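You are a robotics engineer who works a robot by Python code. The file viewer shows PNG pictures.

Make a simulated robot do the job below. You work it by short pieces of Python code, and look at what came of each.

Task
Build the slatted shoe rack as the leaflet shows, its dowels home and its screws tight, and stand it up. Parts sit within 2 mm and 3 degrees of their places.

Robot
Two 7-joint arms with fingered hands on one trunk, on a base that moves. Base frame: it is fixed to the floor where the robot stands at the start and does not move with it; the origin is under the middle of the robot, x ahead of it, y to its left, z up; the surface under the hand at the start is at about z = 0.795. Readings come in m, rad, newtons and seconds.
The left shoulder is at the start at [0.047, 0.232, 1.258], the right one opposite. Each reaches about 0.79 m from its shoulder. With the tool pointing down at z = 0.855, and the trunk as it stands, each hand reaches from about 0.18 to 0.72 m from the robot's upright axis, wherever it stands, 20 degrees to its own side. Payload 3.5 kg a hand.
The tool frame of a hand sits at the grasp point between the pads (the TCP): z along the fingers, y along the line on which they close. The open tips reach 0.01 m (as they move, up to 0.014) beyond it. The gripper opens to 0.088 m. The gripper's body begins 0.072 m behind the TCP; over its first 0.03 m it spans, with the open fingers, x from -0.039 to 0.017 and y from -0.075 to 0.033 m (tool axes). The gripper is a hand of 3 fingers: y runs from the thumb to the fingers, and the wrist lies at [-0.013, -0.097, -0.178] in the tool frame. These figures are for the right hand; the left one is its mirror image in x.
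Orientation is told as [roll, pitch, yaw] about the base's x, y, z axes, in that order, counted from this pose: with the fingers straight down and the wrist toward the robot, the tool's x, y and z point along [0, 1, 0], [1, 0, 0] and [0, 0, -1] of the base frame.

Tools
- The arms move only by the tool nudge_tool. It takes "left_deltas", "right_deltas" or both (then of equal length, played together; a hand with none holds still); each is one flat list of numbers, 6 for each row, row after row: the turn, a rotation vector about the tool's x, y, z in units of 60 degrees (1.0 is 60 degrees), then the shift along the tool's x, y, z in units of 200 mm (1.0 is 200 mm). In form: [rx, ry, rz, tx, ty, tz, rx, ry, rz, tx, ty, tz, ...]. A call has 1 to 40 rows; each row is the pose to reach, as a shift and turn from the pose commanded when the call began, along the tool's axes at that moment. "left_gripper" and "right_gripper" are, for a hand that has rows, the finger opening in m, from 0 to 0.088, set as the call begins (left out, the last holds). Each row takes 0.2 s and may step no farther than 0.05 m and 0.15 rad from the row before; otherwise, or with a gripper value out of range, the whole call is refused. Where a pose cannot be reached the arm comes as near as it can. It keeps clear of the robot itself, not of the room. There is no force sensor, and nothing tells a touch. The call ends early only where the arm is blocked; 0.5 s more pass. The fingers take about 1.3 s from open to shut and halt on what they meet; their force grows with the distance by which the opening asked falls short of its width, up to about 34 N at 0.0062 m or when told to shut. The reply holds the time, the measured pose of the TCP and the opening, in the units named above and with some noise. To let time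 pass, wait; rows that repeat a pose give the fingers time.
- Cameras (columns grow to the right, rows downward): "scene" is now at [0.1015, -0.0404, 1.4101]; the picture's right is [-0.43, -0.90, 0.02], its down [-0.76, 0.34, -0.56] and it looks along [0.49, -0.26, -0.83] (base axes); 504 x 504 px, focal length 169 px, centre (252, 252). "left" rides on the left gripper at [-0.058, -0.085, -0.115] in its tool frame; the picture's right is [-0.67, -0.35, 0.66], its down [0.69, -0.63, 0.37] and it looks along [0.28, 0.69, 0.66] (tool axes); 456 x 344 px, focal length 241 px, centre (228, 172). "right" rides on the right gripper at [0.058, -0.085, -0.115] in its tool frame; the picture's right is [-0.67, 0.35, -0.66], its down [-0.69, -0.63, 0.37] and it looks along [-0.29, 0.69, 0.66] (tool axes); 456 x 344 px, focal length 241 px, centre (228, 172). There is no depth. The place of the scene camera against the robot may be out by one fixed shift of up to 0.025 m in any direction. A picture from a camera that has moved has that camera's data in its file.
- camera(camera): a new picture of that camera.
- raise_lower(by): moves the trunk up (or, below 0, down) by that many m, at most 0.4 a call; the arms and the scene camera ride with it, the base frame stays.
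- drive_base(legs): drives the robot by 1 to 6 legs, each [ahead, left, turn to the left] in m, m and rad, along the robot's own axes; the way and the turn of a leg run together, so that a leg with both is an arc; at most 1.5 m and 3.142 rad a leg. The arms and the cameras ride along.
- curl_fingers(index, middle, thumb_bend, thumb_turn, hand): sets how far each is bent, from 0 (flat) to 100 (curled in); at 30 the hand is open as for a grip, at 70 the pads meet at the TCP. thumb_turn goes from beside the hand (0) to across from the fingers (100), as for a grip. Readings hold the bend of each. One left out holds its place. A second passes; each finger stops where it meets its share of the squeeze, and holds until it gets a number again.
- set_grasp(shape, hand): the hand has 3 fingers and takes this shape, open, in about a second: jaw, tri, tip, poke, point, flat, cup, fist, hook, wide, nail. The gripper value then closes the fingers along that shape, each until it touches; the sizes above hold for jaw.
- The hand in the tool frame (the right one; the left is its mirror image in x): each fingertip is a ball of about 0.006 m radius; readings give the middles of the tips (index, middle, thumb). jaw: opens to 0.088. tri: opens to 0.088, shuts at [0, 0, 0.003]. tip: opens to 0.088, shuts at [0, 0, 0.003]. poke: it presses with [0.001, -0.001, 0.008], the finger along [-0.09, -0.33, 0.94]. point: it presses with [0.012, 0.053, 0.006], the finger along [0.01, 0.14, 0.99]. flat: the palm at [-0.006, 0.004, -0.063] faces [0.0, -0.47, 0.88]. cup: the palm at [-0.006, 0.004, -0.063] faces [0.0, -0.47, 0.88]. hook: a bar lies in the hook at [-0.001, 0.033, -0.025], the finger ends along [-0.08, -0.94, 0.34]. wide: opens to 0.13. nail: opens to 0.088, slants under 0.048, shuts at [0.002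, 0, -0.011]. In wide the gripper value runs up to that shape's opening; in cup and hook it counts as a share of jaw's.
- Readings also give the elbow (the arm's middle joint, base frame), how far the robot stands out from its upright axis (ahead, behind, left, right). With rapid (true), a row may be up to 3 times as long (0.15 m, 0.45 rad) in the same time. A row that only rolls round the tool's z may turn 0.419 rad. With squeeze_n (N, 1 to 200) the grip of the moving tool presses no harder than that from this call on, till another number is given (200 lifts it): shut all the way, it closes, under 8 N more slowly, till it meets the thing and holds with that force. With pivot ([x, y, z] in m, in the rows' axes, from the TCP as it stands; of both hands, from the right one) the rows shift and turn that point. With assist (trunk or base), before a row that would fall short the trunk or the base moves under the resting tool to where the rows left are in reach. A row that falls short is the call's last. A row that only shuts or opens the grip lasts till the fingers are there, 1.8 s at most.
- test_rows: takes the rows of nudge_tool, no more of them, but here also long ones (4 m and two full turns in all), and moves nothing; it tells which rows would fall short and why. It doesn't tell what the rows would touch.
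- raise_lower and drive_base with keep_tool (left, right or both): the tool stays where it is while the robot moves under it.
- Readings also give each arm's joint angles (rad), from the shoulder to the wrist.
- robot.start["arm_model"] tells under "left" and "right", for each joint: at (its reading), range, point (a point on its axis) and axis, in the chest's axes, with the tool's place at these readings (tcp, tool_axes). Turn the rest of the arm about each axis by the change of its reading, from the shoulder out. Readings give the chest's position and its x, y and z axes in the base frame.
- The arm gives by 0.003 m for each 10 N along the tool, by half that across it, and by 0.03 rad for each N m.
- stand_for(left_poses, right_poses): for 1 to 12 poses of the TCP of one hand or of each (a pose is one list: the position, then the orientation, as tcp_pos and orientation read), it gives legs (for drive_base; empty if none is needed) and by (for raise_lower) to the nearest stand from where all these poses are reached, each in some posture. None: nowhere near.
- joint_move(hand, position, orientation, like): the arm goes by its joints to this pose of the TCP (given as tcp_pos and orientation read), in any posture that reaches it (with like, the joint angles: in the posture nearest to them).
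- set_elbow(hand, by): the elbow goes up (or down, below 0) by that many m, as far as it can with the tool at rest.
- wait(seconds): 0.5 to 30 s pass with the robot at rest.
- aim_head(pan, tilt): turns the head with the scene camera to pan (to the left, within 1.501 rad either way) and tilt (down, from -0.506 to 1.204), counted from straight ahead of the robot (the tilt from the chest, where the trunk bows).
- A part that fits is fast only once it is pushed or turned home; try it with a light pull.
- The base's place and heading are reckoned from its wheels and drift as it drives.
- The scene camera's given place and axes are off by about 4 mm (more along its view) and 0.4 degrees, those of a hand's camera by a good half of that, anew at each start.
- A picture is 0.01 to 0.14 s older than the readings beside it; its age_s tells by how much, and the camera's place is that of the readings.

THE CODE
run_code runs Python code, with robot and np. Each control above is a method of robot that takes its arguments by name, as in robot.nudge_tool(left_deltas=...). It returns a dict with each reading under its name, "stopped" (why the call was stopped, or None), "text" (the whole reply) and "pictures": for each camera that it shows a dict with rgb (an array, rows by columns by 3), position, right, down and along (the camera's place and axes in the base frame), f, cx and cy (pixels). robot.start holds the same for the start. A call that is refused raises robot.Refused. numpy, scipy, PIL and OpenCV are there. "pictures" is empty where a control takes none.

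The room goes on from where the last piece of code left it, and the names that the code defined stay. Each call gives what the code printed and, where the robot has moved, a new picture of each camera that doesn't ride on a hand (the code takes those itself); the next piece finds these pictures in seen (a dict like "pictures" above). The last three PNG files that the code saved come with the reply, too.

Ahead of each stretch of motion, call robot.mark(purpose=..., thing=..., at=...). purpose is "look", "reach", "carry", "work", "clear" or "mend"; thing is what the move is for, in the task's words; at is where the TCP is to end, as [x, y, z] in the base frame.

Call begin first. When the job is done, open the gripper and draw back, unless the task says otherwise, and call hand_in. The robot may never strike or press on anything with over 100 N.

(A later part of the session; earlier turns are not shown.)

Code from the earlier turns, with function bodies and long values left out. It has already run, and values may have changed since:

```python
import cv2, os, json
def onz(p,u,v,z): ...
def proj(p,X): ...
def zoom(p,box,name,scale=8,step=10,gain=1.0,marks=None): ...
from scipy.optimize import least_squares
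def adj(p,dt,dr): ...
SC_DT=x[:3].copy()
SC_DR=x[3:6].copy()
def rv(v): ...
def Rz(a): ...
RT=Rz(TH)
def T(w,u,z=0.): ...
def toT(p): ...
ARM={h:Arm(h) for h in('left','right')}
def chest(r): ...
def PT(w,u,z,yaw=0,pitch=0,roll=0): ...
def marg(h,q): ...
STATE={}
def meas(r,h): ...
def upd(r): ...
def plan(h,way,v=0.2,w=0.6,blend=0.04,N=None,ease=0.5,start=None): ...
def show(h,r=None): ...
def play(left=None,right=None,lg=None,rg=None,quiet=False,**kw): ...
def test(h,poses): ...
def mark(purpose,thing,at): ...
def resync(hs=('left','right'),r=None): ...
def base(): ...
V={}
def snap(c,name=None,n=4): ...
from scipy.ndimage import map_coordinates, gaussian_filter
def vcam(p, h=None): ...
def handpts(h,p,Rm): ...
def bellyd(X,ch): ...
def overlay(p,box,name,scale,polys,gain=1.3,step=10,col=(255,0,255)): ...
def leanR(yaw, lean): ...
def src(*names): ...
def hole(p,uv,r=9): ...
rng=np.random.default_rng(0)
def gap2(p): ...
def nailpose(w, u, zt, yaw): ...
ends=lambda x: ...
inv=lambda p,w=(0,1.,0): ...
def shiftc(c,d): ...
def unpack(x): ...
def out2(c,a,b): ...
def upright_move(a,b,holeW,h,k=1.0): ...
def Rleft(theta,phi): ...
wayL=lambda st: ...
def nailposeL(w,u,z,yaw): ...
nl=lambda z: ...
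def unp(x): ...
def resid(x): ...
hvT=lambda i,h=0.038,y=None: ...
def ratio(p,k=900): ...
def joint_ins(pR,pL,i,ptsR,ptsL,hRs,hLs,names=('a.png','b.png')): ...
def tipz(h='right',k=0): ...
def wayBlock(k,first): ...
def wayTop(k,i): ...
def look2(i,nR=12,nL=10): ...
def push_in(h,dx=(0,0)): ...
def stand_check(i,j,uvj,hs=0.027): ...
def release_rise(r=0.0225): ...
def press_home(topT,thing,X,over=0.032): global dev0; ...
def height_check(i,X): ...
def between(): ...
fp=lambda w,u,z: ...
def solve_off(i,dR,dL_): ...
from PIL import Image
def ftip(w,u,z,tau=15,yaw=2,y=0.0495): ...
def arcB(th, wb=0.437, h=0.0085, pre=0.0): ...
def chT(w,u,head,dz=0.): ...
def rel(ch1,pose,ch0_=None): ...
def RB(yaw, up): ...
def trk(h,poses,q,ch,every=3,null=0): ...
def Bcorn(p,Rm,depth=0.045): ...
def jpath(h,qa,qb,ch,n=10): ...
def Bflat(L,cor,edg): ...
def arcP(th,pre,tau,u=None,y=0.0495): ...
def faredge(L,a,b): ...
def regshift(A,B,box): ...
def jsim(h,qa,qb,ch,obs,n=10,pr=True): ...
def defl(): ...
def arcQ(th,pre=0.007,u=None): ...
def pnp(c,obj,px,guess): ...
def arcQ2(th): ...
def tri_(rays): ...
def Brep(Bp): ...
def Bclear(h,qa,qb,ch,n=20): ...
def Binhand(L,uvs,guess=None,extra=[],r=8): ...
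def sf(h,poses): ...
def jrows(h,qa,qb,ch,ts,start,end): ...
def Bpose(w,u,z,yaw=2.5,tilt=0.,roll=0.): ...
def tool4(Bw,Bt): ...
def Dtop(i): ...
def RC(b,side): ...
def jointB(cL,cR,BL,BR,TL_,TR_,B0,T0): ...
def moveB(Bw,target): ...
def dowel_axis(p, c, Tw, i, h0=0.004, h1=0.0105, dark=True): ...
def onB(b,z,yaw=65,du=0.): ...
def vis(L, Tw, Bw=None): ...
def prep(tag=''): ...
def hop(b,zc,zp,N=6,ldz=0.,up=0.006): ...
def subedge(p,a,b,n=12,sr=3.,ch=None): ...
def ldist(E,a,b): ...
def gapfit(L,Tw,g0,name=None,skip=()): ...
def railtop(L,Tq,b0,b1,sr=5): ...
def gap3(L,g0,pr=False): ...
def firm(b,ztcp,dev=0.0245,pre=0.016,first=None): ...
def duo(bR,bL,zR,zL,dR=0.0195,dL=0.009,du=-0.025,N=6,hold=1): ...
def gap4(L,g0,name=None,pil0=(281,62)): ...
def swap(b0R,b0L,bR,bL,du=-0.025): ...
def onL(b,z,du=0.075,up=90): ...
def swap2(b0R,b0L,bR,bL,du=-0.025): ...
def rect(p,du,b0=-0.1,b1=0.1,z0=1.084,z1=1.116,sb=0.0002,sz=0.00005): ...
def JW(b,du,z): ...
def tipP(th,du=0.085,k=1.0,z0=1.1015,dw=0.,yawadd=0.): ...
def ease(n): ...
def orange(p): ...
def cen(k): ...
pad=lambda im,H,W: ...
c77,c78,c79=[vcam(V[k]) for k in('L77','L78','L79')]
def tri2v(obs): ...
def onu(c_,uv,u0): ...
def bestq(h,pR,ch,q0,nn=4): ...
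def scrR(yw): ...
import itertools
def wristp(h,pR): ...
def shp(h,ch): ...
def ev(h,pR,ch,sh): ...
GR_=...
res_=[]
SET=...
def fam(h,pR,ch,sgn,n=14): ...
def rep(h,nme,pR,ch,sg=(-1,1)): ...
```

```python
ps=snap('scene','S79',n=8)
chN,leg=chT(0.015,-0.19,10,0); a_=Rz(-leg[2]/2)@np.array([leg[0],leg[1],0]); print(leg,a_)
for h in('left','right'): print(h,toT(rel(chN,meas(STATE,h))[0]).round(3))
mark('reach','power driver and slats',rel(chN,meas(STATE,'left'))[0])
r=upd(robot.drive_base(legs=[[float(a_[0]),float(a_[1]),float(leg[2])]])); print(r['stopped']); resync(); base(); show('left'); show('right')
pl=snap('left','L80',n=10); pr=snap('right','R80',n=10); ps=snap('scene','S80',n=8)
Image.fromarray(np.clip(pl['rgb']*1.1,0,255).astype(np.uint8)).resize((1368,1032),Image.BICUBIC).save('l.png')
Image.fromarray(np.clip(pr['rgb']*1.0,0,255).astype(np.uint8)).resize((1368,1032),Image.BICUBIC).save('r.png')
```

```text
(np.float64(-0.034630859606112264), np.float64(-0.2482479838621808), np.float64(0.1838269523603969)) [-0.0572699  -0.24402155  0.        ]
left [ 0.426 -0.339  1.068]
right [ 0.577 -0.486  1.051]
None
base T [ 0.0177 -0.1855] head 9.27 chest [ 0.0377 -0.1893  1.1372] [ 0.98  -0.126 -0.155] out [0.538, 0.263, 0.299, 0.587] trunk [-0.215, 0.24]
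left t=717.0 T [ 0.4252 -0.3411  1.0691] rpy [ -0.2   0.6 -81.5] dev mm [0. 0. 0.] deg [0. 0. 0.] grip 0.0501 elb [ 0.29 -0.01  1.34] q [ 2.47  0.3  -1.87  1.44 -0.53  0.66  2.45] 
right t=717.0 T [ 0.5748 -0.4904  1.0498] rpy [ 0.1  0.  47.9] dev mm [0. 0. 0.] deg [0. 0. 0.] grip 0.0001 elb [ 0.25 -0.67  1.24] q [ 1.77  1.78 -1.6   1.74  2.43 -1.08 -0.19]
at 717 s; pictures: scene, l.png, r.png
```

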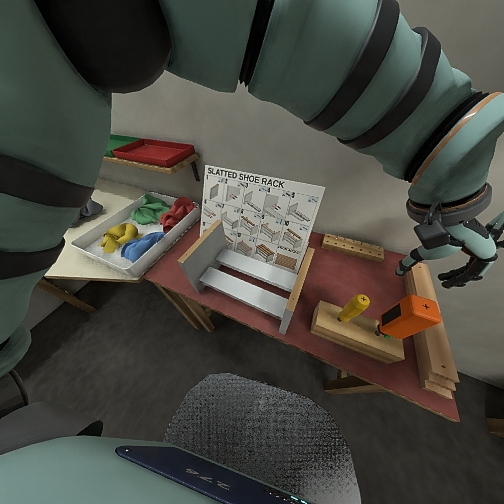

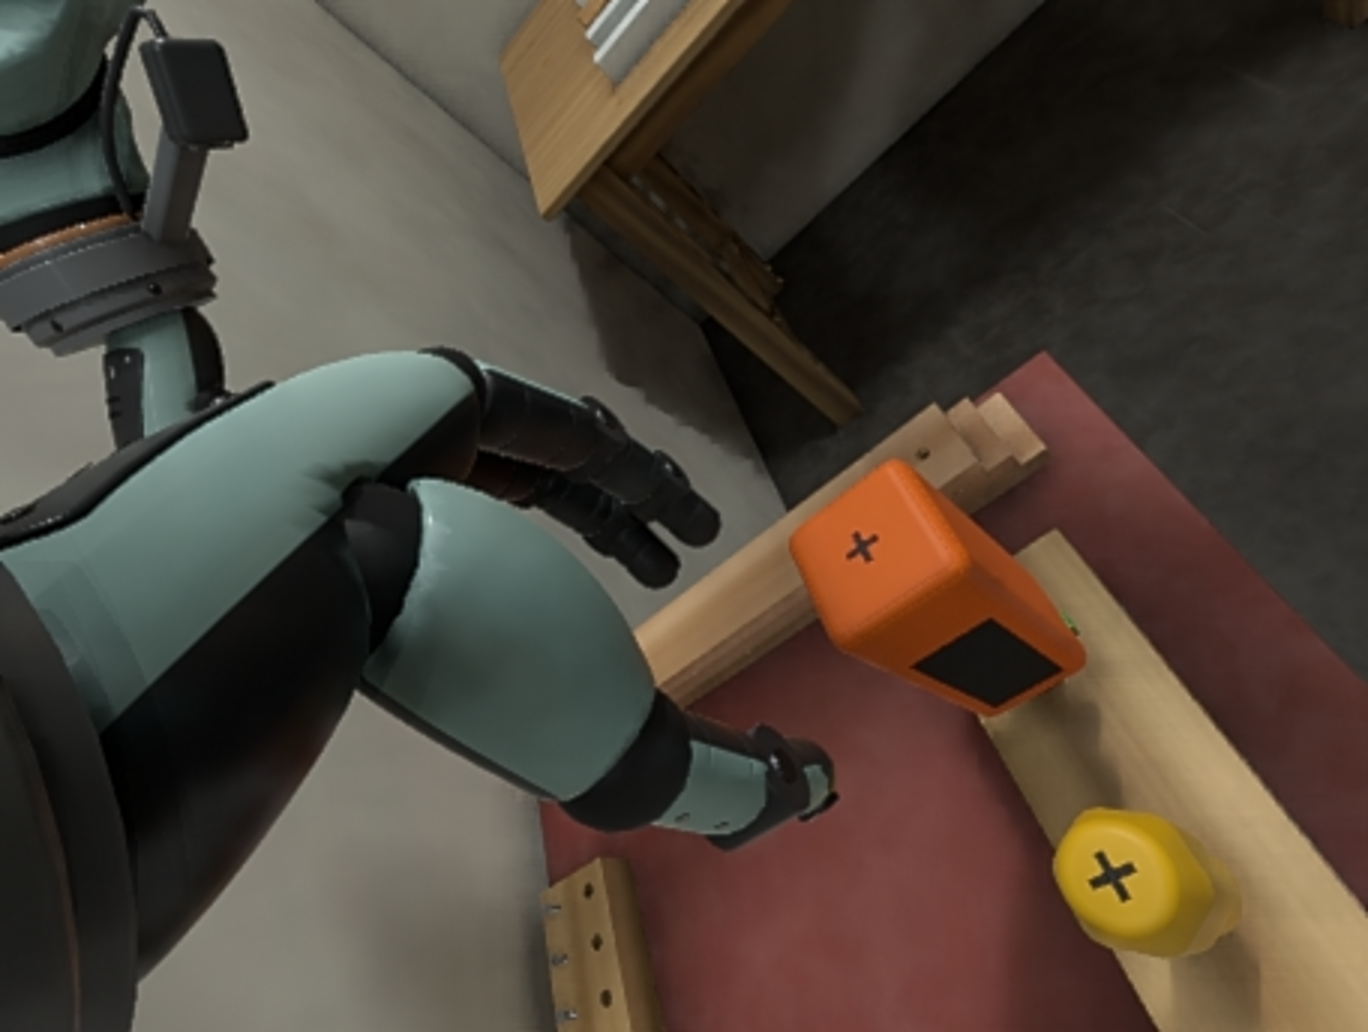

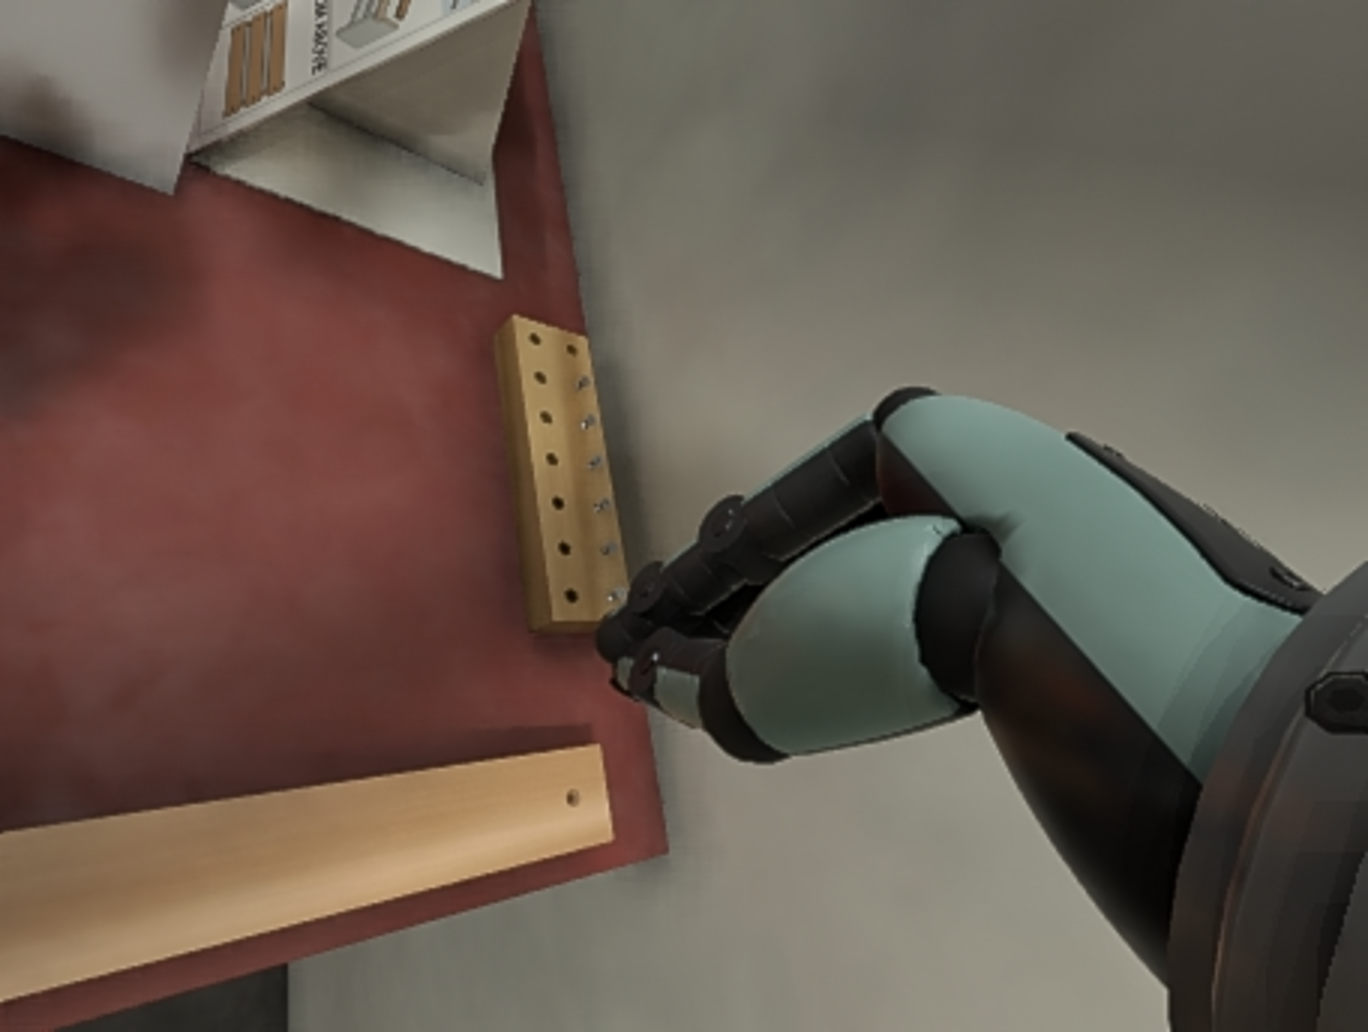

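```python
zoom(V['L80'],(255,140,375,250),'a.png',scale=9,gain=1.4)
zoom(V['L80'],(270,110,360,185),'b.png',scale=11,gain=1.4)
zoom(V['S80'],(300,225,470,405),'c.png',scale=6,gain=1.3,step=20)
```

```text
at 717 s; pictures: a.png, b.png, c.png
```

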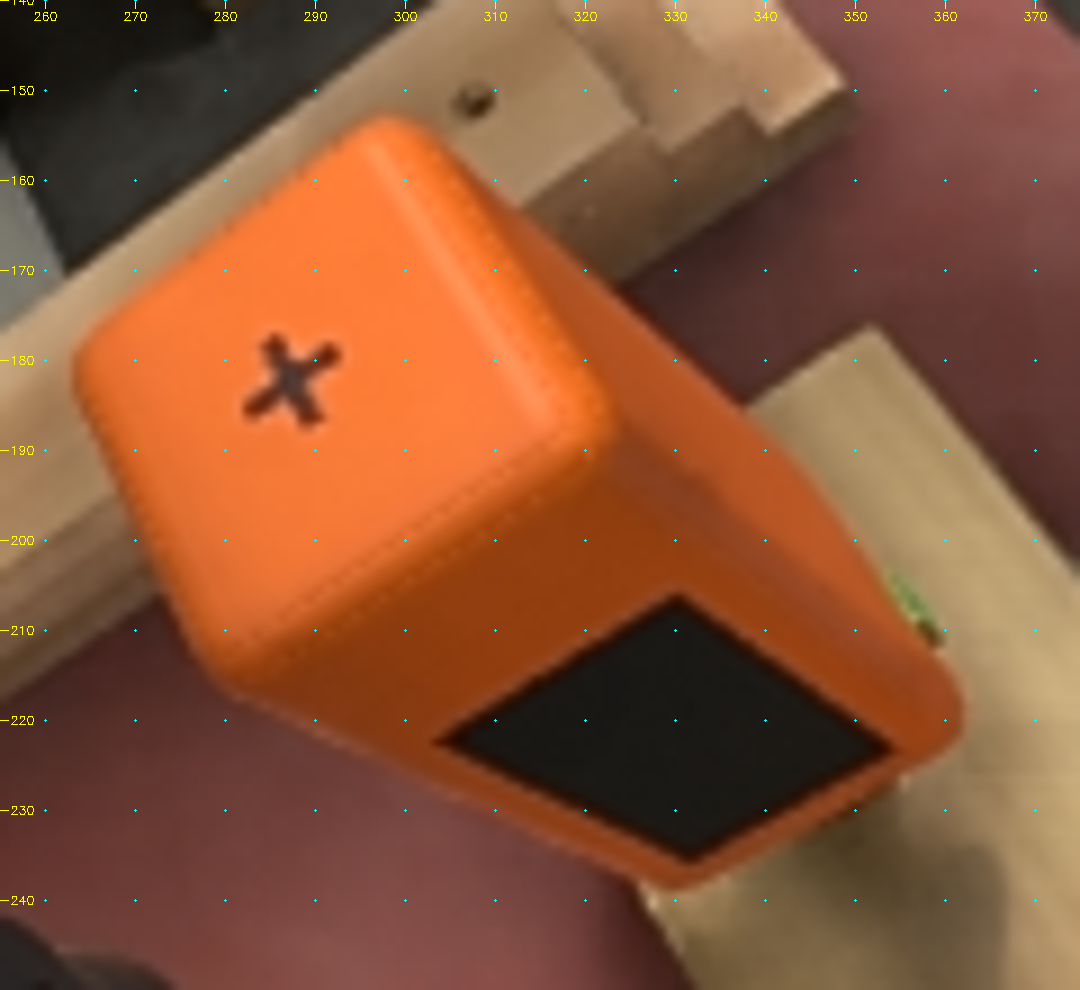

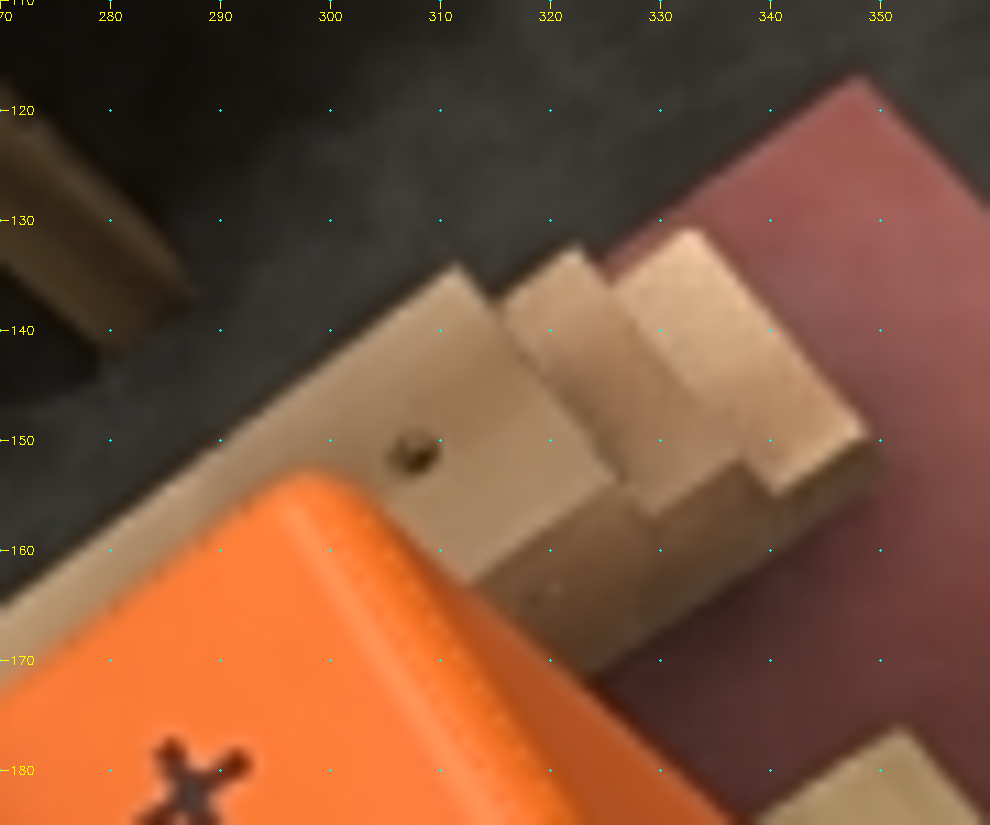

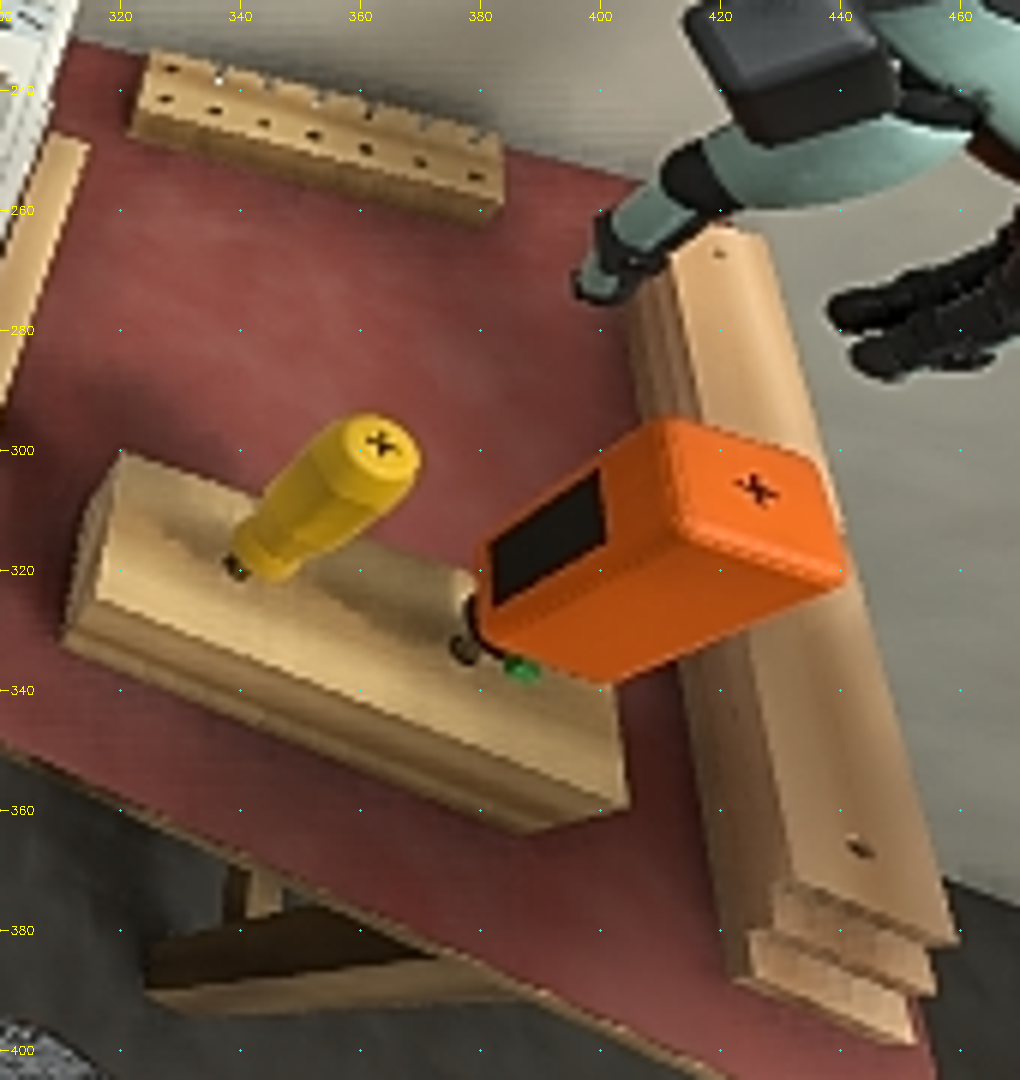

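```python
c80=vcam(V['L80'])
obsD={'plus':{'78':(103.6,12),'79':(209.4,97.2),'80':(287.3,182.3)},'pn':{'78':(142.9,28),'79':(237.2,109),'80':(330.2,205.7)},'pf':{'78':(128.5,50.5),'79':(225,123.2),'80':(303.0,222.3)},'bn':{'80':(354.5,223)},'bf':{'80':(331.8,235.9)}}
ties={'y':({'78':(147.6,50.5),'79':(254.8,136.4),'80':(371.0,292.2)},T(0.399,-0.2837,0.9927)),'tc':({'78':(238.5,52),'79':(275,92.2),'80':(348.2,116.5)},T(0.316,-0.548,0.7955)),'sl':({'78':(225.7,62.6),'79':(264.8,102.3),'80':(333,130.5)},T(0.345,-0.54,0.81))}
def Dmodel(x):
    o=T(*x[:3]); Rm=RT@rv(x[3:6]); a,d1,d2,h=x[6:10]
    P_={'plus':[0,0,0],'pn':[-a,h,-d1],'pf':[a,h,-d1],'bn':[-a,h,-d2],'bf':[a,h,-d2]}
    return {k:o+Rm@np.array(v) for k,v in P_.items()},o,Rm
def f(x):
    cs={'78':adj(c78,x[10:13],x[16:19]),'79':adj(c79,x[10:13]+x[13:16],x[16:19]+x[19:22]),'80':c80}; P_,_,_=Dmodel(x); out=[]
    for k,d in obsD.items():
        for c_,uv in d.items(): out+=list((proj(cs[c_],P_[k])-uv)/0.4)
    for i,(k,(d,X0)) in enumerate(ties.items()):
        for c_,uv in d.items(): out+=list((proj(cs[c_],X0+x[22+3*i:25+3*i])-uv)/0.6)
    return np.r_[out,x[10:12]/0.005,x[12]/0.002,x[13:16]/0.001,x[16:19]/0.008,x[19:22]/0.003,x[3:5]/0.03,x[27]/0.002]
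x0=np.r_[0.405,-0.3676,1.0228,0,0,0,0.0125,0.03,0.1,0.022,np.zeros(21)]
s=least_squares(f,x0,x_scale=0.001); x=s.x; print(x[:10].round(4),np.degrees(x[3:6]).round(1)); print('shift',toT(x[10:13]).round(4),np.degrees(x[16:19]).round(2)); print(s.fun.round(1))
print('sd',np.sqrt(np.diag(np.linalg.inv(s.jac.T@s.jac)))[:10].round(4))
for i,(k,(d,X0)) in enumerate(ties.items()): print(k,toT(X0+x[22+3*i:25+3*i]).round(4))
xD=x.copy(); _,oD,RD=Dmodel(x)
def dbox(o,Rm,hw,hu,L):
    C=[o+Rm@np.array([a*hw,b*hu,z]) for z in(0,-L) for a,b in((-1,-1),(1,-1),(1,1),(-1,1))]
    return [np.array([C[i],C[j]]) for i,j in((0,1),(1,2),(2,3),(3,0),(4,5),(5,6),(6,7),(7,4),(0,4),(1,5),(2,6),(3,7))]
overlay(V['L80'],(255,140,375,250),'a.png',9,[proj(c80,e) for e in dbox(oD,RD,0.02,0.022,0.11)])
```

```text
[ 0.4022 -0.3687  1.023  -0.0052  0.0058  0.008   0.0127  0.0301  0.0947
  0.0213] [-0.3  0.3  0.5]
shift [-0.0012 -0.0004  0.0004] [-0.   -0.13 -0.37]
[ 0.4 -0.7  0.5  0.3 -0.4  0.1  0.   0.2 -0.2 -0.9 -0.5  0.1 -0.3  0.6
 -0.6  0.5  1.  -0.2  0.2  0.  -0.2 -0.  -0.1  0.1  0.2 -0.2 -0.   0.
  0.4 -0.3 -0.1  0.2 -0.3  0.  -0.1 -0.   0.2  0.1 -0.  -0.1 -0.2 -0.
  0.2 -0.  -0.3  0.3 -0.  -0.3 -0.8 -0.2 -0.1  0.2 -0.2  0.2  0.1]
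sd [0.0004 0.001  0.0014 0.0177 0.0091 0.0131 0.0002 0.0006 0.0033 0.0008]
y [ 0.3968 -0.2852  0.9928]
tc [ 0.3117 -0.5542  0.7958]
sl [ 0.3453 -0.5375  0.8119]
at 717 s; pictures: a.png
```

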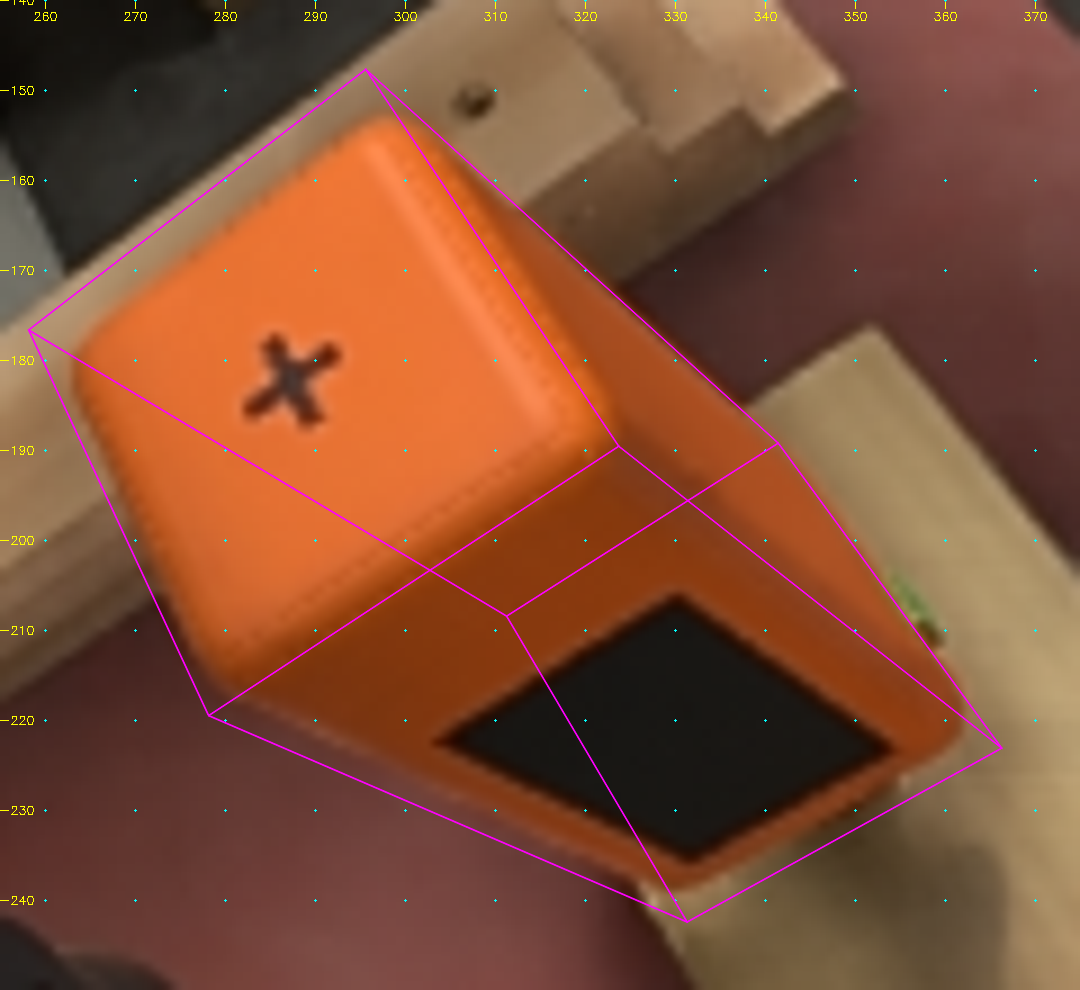

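```python
x=xD; a78=adj(c78,x[10:13],x[16:19]); a79=adj(c79,x[10:13]+x[13:16],x[16:19]+x[19:22]); r80=vcam(V['R80']); s80=adj(V['S80'],SC_DT,SC_DR)
for nme,obs in {'top R':[(a78,(205.5,66)),(a79,(249,105.3)),(c80,(311.5,133.8))],'2nd R':[(a78,(216,64.5)),(a79,(257,104)),(c80,(322.3,132))],'3rd R':[(a78,(225.7,62.6)),(a79,(264.8,102.3)),(c80,(333,130.5))],'3rd L':[(a78,(235.3,70.5)),(a79,(275.3,111.3)),(c80,(348.8,149))],'top L':[(a78,(214,73.5)),(c80,(325.7,153.7))]}.items():
    X,r_=tri2v(obs); print(nme,toT(X).round(4),r_)
for zt_ in(0.8375,0.8435):
    print(zt_)
    for nme,c_,uv in [('nR',c80,(311.5,133.8)),('nL',c80,(325.7,153.7)),('nH',c80,(307.5,151.4)),('fL',r80,(199.7,248.2)),('fR',r80,(204.4,279.6)),('fH',r80,(191,265.8)),('snH',s80,(443.4,366.4)),('sfH',s80,(420,267.1)),('snL',s80,(432,371.8)),('snR',s80,(460,382))]:
        print('  ',nme,toT(onz(c_,*uv,zt_)).round(4))
zoom(V['R80'],(165,235,230,295),'a.png',scale=14,gain=1.2)
```

```text
top R [ 0.3751 -0.5383  0.8399] [[0.1, -0.4], [-0.0, 0.3], [-0.1, -0.1]]
2nd R [ 0.3602 -0.5392  0.8245] [[-0.0, -0.1], [0.1, 0.1], [-0.1, -0.0]]
3rd R [ 0.3453 -0.5375  0.812 ] [[-0.1, -0.0], [0.1, 0.1], [-0.0, -0.1]]
3rd L [ 0.346  -0.4904  0.8109] [[0.0, -0.2], [0.2, 0.0], [-0.3, 0.1]]
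top L [ 0.3758 -0.4888  0.8404] [[-0.1, 0.1], [0.2, -0.1]]
0.8375
   nR [ 0.3751 -0.5399  0.8375]
   nL [ 0.3762 -0.4907  0.8375]
   nH [ 0.3969 -0.5151  0.8375]
   fL [ 0.7117 -0.493   0.8375]
   fR [ 0.7119 -0.54    0.8375]
   fH [ 0.6911 -0.5163  0.8375]
   snH [ 0.3888 -0.5091  0.8375]
   sfH [ 0.6867 -0.5116  0.8375]
   snL [ 0.3671 -0.484   0.8375]
   snR [ 0.3689 -0.5334  0.8375]
0.8435
   nR [ 0.3748 -0.5351  0.8435]
   nL [ 0.3759 -0.4868  0.8435]
   nH [ 0.3962 -0.5108  0.8435]
   fL [ 0.7074 -0.4934  0.8435]
   fR [ 0.7076 -0.5395  0.8435]
   fH [ 0.6872 -0.5163  0.8435]
   snH [ 0.386  -0.5046  0.8435]
   sfH [ 0.6802 -0.507   0.8435]
   snL [ 0.3646 -0.4798  0.8435]
   snR [ 0.3664 -0.5285  0.8435]
at 717 s; pictures: a.png
```

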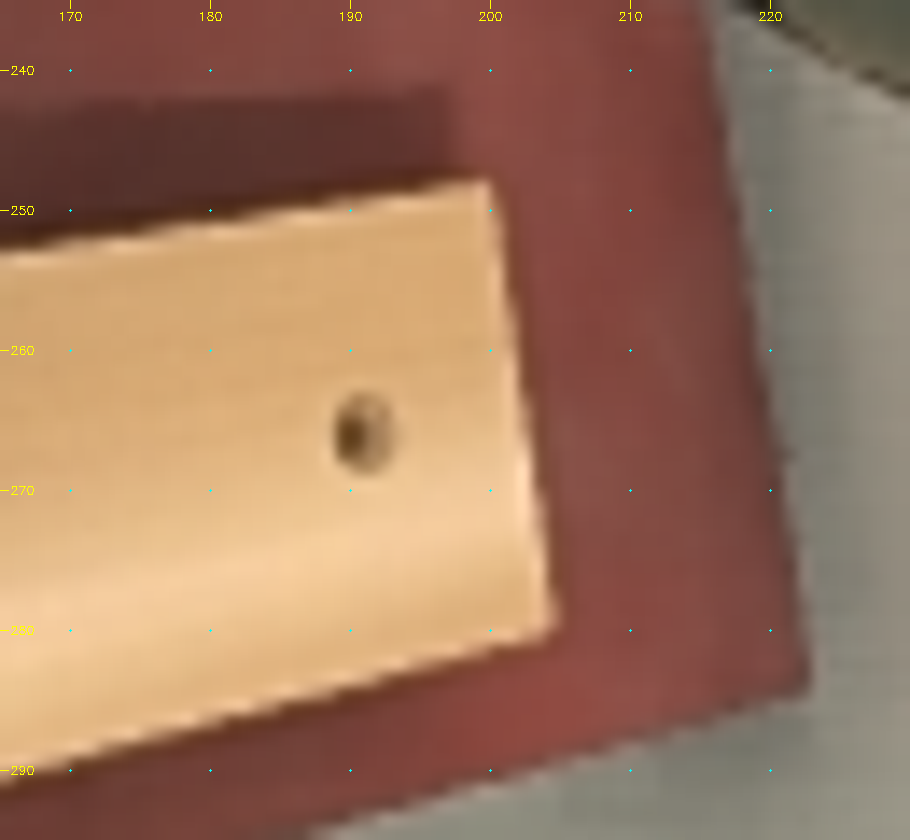

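```python
DRV=toT(oD); print(DRV)
overD=PT(DRV[0],DRV[1],1.035,-89.5)
overS=PT(0.544,-0.516,0.885,90)
PR=plan('right',[PT(0.555,-0.51,0.95,72),overS],v=0.16)
PL=plan('left',[PT(DRV[0]+0.002,DRV[1]+0.002,1.055,-88),overD],N=len(PR),blend=0.01)
print(len(PR)); r1=test('right',PR); r2=test('left',PL)
trk('right',PR,np.array(STATE['right_joint angles']),chest(STATE),every=3);
```

```text
[ 0.40217313 -0.3687021   1.02297525]
9
every row is in reach
right fingertips at the last pose, as now bent (base frame): [[0.364, -0.647, 0.884], [0.377, -0.652, 0.885], [0.37, -0.652, 0.886]]
every row is in reach
left fingertips at the last pose, as now bent (base frame): [[0.26, -0.497, 1.031], [0.275, -0.502, 1.032], [0.286, -0.439, 1.032]]
   0 [ 0.574 -0.491  1.045] e0.000 [ 1.75  1.78 -1.6   1.73  2.45 -1.06 -0.23] m0.41 elb [ 0.25 -0.67  1.24] wr [ 0.52 -0.57  1.22]
   3 [ 0.56  -0.505  0.976] e0.000 [ 1.59  1.74 -1.64  1.66  2.68 -1.05 -0.76] m0.18 elb [ 0.26 -0.67  1.22] wr [ 0.53 -0.6   1.15]
   6 [ 0.547 -0.514  0.903] e0.001 [ 1.35  1.61 -1.56  1.51  2.84 -1.19 -1.19] m0.02 elb [ 0.29 -0.67  1.19] wr [ 0.55 -0.61  1.08]
   8 [ 0.544 -0.516  0.885] e0.000 [ 1.25  1.57 -1.47  1.47  2.84 -1.25 -1.26] m0.02 elb [ 0.3  -0.66  1.17] wr [ 0.56 -0.61  1.06]
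at 717 s; pictures: scene
```

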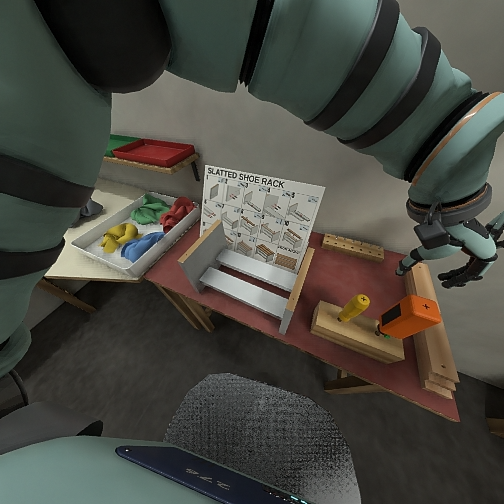

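```python
mark('reach','power driver (left hand) and first slat (right hand)',overD[0])
play(left=PL,right=PR,lg=0.07,rg=0.072)
pl=snap('left','L81',n=10); pr=snap('right','R81',n=10)
Image.fromarray(np.clip(pl['rgb']*1.1,0,255).astype(np.uint8)).resize((1368,1032),Image.BICUBIC).save('l.png')
Image.fromarray(np.clip(pr['rgb']*1.0,0,255).astype(np.uint8)).resize((1368,1032),Image.BICUBIC).save('r.png')
print(STATE['left_fingertips'],STATE['right_fingertips'])
```

```text
left t=719.8 T [ 0.4023 -0.3667  1.0356] rpy [ -0.2   0.1 -89.2] dev mm [0.1 2.  0.6] deg [0.06 0.17 0.27] grip 0.0714 elb [ 0.3  -0.02  1.32] q [ 2.41  0.21 -1.82  1.42 -0.55  0.63  2.36] 
right t=719.8 T [ 0.5449 -0.5141  0.8883] rpy [ 0.  -0.1 90.2] dev mm [0.9 1.9 3.3] deg [0.11 0.   0.22] grip 0.0714 elb [ 0.3  -0.66  1.18] q [ 1.32  1.58 -1.56  1.48  2.87 -1.23 -1.28] 
[[-0.0087, 0.0415, 0.0042], [0.0067, 0.0408, 0.0033], [-0.0004, -0.041, 0.0028]] [[0.0088, 0.042, 0.0032], [-0.0072, 0.0416, 0.0038], [0.0006, -0.0422, 0.0015]]
at 720 s; pictures: scene, l.png, r.png
```

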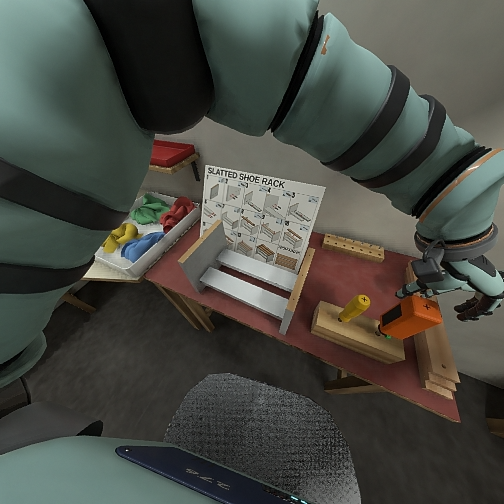

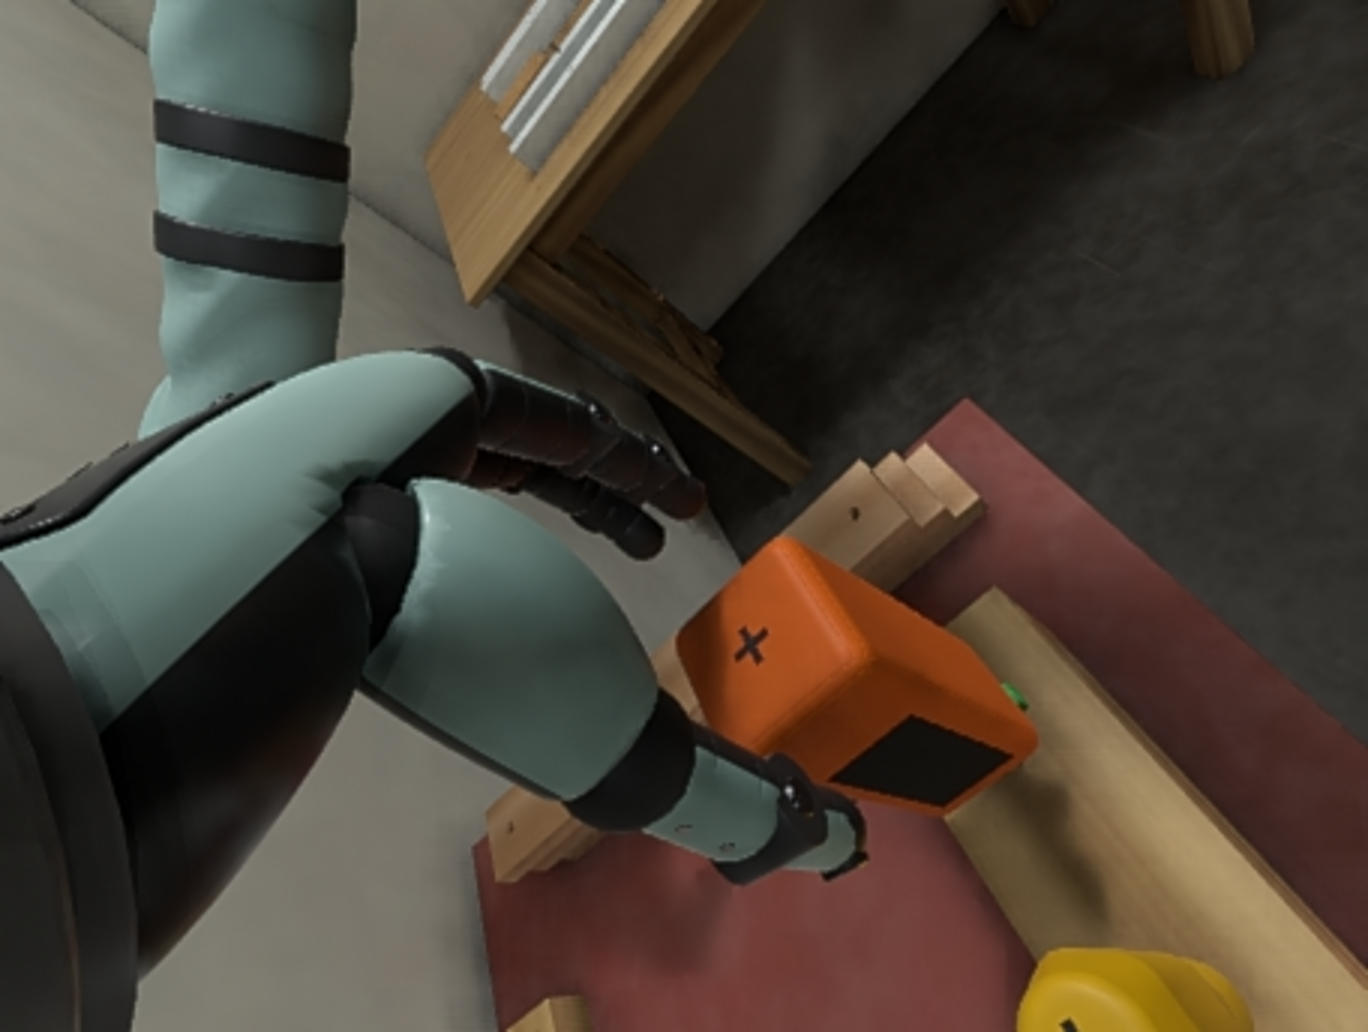

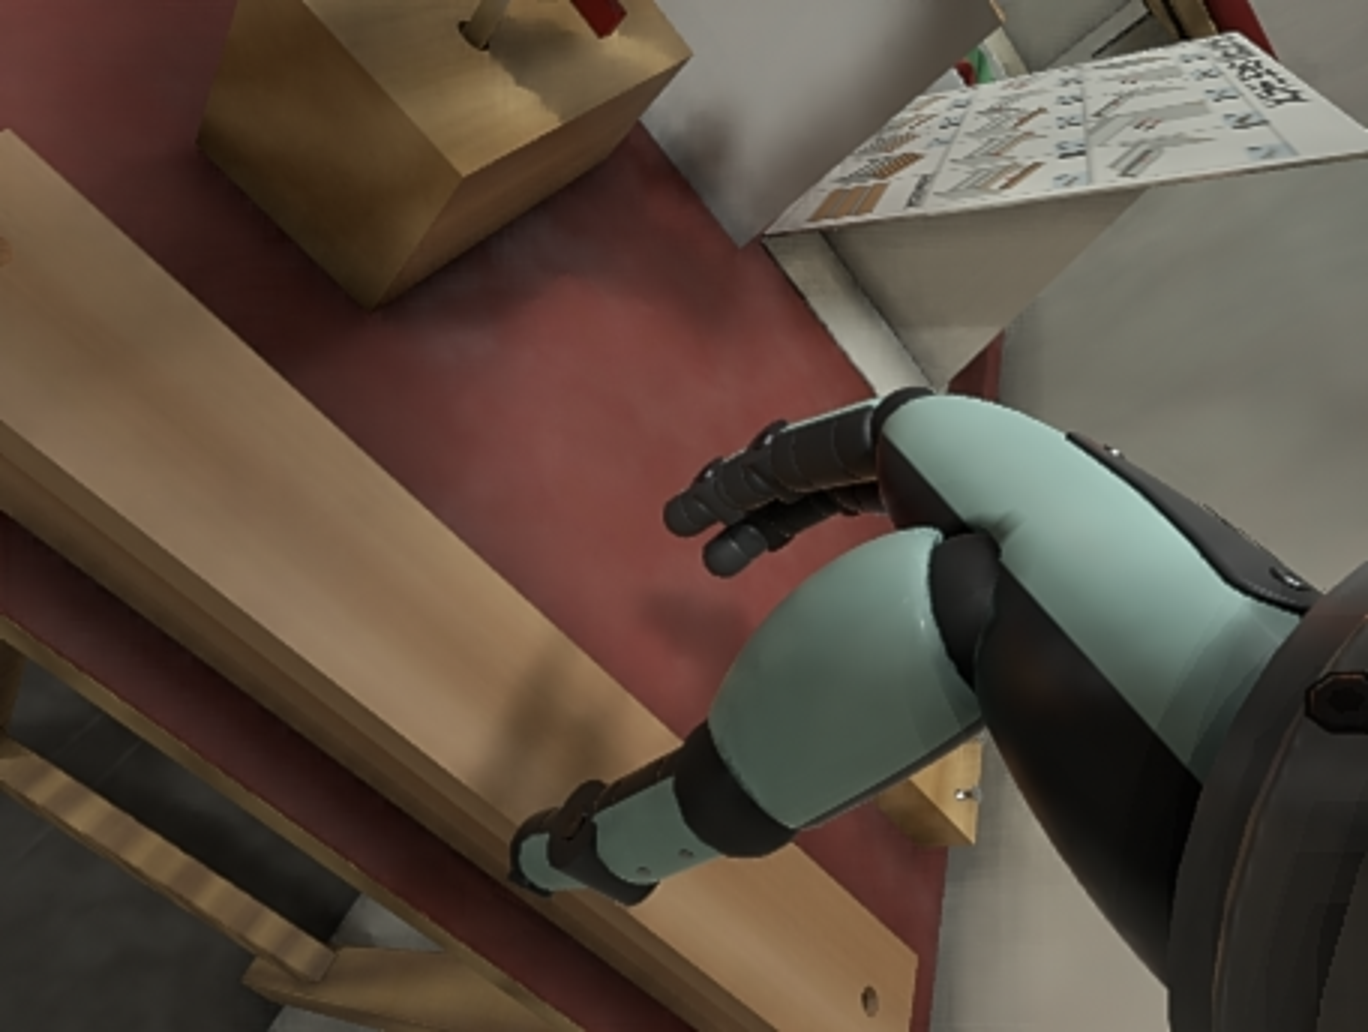

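```python
LIB7='''
def segfit(cams,segs,pose0,free=(1,1,1,1,1,1),prior=None,pts=(),sr=4.,it=3,n=14,show=None,extra=None,quiet=False,minc=3):
    # cams: list of camera dicts; segs: per camera list of (a,b[,ch]) in the object frame; pts: (cam index, X, uv, sd)
    pose=pose0; free=np.array(free,bool); x=np.zeros(6)
    def mk(x): return (pose0[0]+RT@x[:3],rv(RT@x[3:6])@pose0[1])
    pri=np.array(prior if prior is not None else [0.02]*3+[0.2]*3)
    for k in range(it):
        pose=mk(x); E=[]
        for ci,(c_,sg) in enumerate(zip(cams,segs)):
            for s_ in sg:
                a,b=np.array(s_[0],float),np.array(s_[1],float); uv=proj(c_,[pose[0]+pose[1]@a,pose[0]+pose[1]@b])
                e=subedge2(c_,uv[0],uv[1],n=s_[2] if len(s_)>2 else n,sr=sr if k==0 else max(2.,sr/2),minc=minc)
                if len(e): E.append((ci,a,b,e))
        def f(y):
            z=x.copy(); z[free]=y; P=mk(z); out=[]
            for ci,a,b,e in E:
                uv=proj(cams[ci],[P[0]+P[1]@a,P[0]+P[1]@b]); out+=list(ldist(e,uv[0],uv[1])/0.3)
            for ci,X,uv,sd in pts: out+=list((proj(cams[ci],P[0]+P[1]@np.array(X,float))-np.array(uv))/sd)
            return np.r_[out,(z/pri)[free]]
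        s=least_squares(f,x[free],x_scale=np.array([.001]*3+[.01]*3)[free],loss='soft_l1'); x[free]=s.x
    pose=mk(x)
    if not quiet:
        sd=np.sqrt(np.diag(np.linalg.inv(s.jac.T@s.jac))); i=0; rs=[]
        for ci,a,b,e in E: r=s.fun[i:i+len(e)]*0.3; i+=len(e); rs.append('%d:%d %.2f/%.2f'%(ci,len(e),np.median(r),r.std()))
        print('fit T',toT(pose[0]).round(4),'d mm',(x[:3]*1e3).round(1),'deg',np.degrees(x[3:]).round(2),'sd',(sd*np.array([1e3]*3+[57.3]*3)[free]).round(2),'|',' '.join(rs),'| pts',np.array([s.fun[i+2*j:i+2*j+2]*p[3] for j,p in enumerate(pts)]).round(1).tolist())
    if show:
        for ci,(box,name,sc) in show.items():
            c_=cams[ci]; pol=[proj(c_,[pose[0]+pose[1]@np.array(s_[0],float),pose[0]+pose[1]@np.array(s_[1],float)]) for s_ in segs[ci]]
            im=zoom(c_,box,None,scale=sc,gain=1.3,step=20)
            for p_ in pol: cv2.line(im,tuple(np.round((p_[0]-box[:2])*sc).astype(int).tolist()),tuple(np.round((p_[1]-box[:2])*sc).astype(int).tolist()),(255,0,255),1,cv2.LINE_AA)
            for cj,a,b,e in E:
                if cj==ci:
                    for m in e: cv2.circle(im,tuple(np.round((m-box[:2])*sc).astype(int).tolist()),2,(0,255,0),-1)
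            for X in ([p[1] for p in pts if p[0]==ci]+list(extra or [])):
                m=proj(c_,pose[0]+pose[1]@np.array(X,float)); cv2.drawMarker(im,tuple(np.round((m-box[:2])*sc).astype(int).tolist()),(0,255,255),cv2.MARKER_CROSS,9,1)
            Image.fromarray(im).save(name)
    return pose
def subedge2(p,a,b,n=12,sr=3.,minc=3):
    g=np.asarray(p['rgb'],float); a=np.array(a,float);b=np.array(b,float); d=(b-a)/np.linalg.norm(b-a); nn=np.array([-d[1],d[0]]); s=np.arange(-sr,sr+0.01,0.1); out=[]
    for t in np.linspace(0,1,n):
        m=a+(b-a)*t
        if not(4<m[0]<g.shape[1]-4 and 4<m[1]<g.shape[0]-4): continue
        pr=np.array([np.mean([map_coordinates(g[...,c],[m[1]+k*d[1]+s*nn[1]-0.5,m[0]+k*d[0]+s*nn[0]-0.5],order=1,mode='nearest') for k in(-1.5,-.5,.5,1.5)],0) for c in range(3)])
        gr=np.linalg.norm(np.gradient(gaussian_filter(pr,(0,5)),axis=1),axis=0)*10; k=np.argmax(gr)
        if 2<k<len(s)-3 and gr[k]>minc: out.append(m+s[k]*nn)
    return np.array(out).reshape(-1,2)
def tI(h,c_,P): # a pose or point in the tool frame of a picture
    t,Rt=c_['tool']
    return (Rt.T@(P[0]-t),Rt.T@P[1]) if isinstance(P,tuple) else Rt.T@(P-t)
'''
exec(LIB7)
l81=vcam(V['L81']); r81=vcam(V['R81'])
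a_,d1,d2,h_=0.0126,0.0301,0.095,0.0213
PADS=[([-a_+.002,h_,-d1],[a_-.002,h_,-d1],6),([-a_+.002,h_,-d2],[a_-.002,h_,-d2],6),([-a_,h_,-d1-.003],[-a_,h_,-d2+.004],8),([a_,h_,-d1-.003],[a_,h_,-d2+.004],8)]
Dp=segfit([l81],[PADS],(oD,RD),pts=[(0,[0,0,0],hole(V['L81'],(250.5,215),7),0.25)],prior=[.005]*3+[.01,.01,.02],show={0:((220,170,360,290),'a.png',7)})
print('driver in tool',tI('left',l81,Dp[0]).round(4))
SL,SW,ST,SH=0.170,0.024,0.0145,0.149
# slat frame: x along its length, y across, z up, origin middle of the top face
S0=(T(0.544,-0.516,0.840),RT.copy())
sg=[([-0.15,SW,0],[0.035,SW,0]),([0.10,SW,0],[0.165,SW,0],6),([-0.09,-SW,0],[0.01,-SW,0]),([0.06,-SW,0],[0.10,-SW,0],5),([SL,0.02,0],[SL,0.0,0],5),([-SL,0.022,0],[-SL,0.019,0],2)]
S1_=segfit([r81],[sg],S0,free=(1,1,1,0,0,1),pts=[(0,[SH,0,0],(290,333.5),0.5),(0,[-SL,SW,0],(3,42.8),0.5)],show={0:((0,30,330,344),'b.png',3)},sr=5)
print('slat in tool',tI('right',r81,S1_[0]).round(4))
```

```text
fit T [ 0.4019 -0.3683  1.0237] d mm [-0.3  0.4  0.7] deg [ 0.05 -0.2   0.51] sd [0.42 0.5  1.05 0.16 0.21 0.38] | 0:6 0.15/0.16 0:6 -0.01/0.15 0:8 -0.13/0.09 0:8 0.12/0.03 | pts [[-0.5, -0.2]]
driver in tool [-0.0004  0.0016  0.0119]
fit T [ 0.5448 -0.5159  0.8382] d mm [ 0.8  0.1 -1.8] deg [ 0.    0.   -0.35] sd [0.22 0.09 0.17 0.03] | 0:14 -0.10/0.07 0:6 -0.09/0.11 0:14 0.10/0.07 0:5 0.01/0.00 0:4 0.05/0.08 | pts [[0.1, 0.5], [-0.4, -0.2]]
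slat in tool [ 0.0002 -0.0019  0.0501]
at 720 s; pictures: a.png, b.png
```

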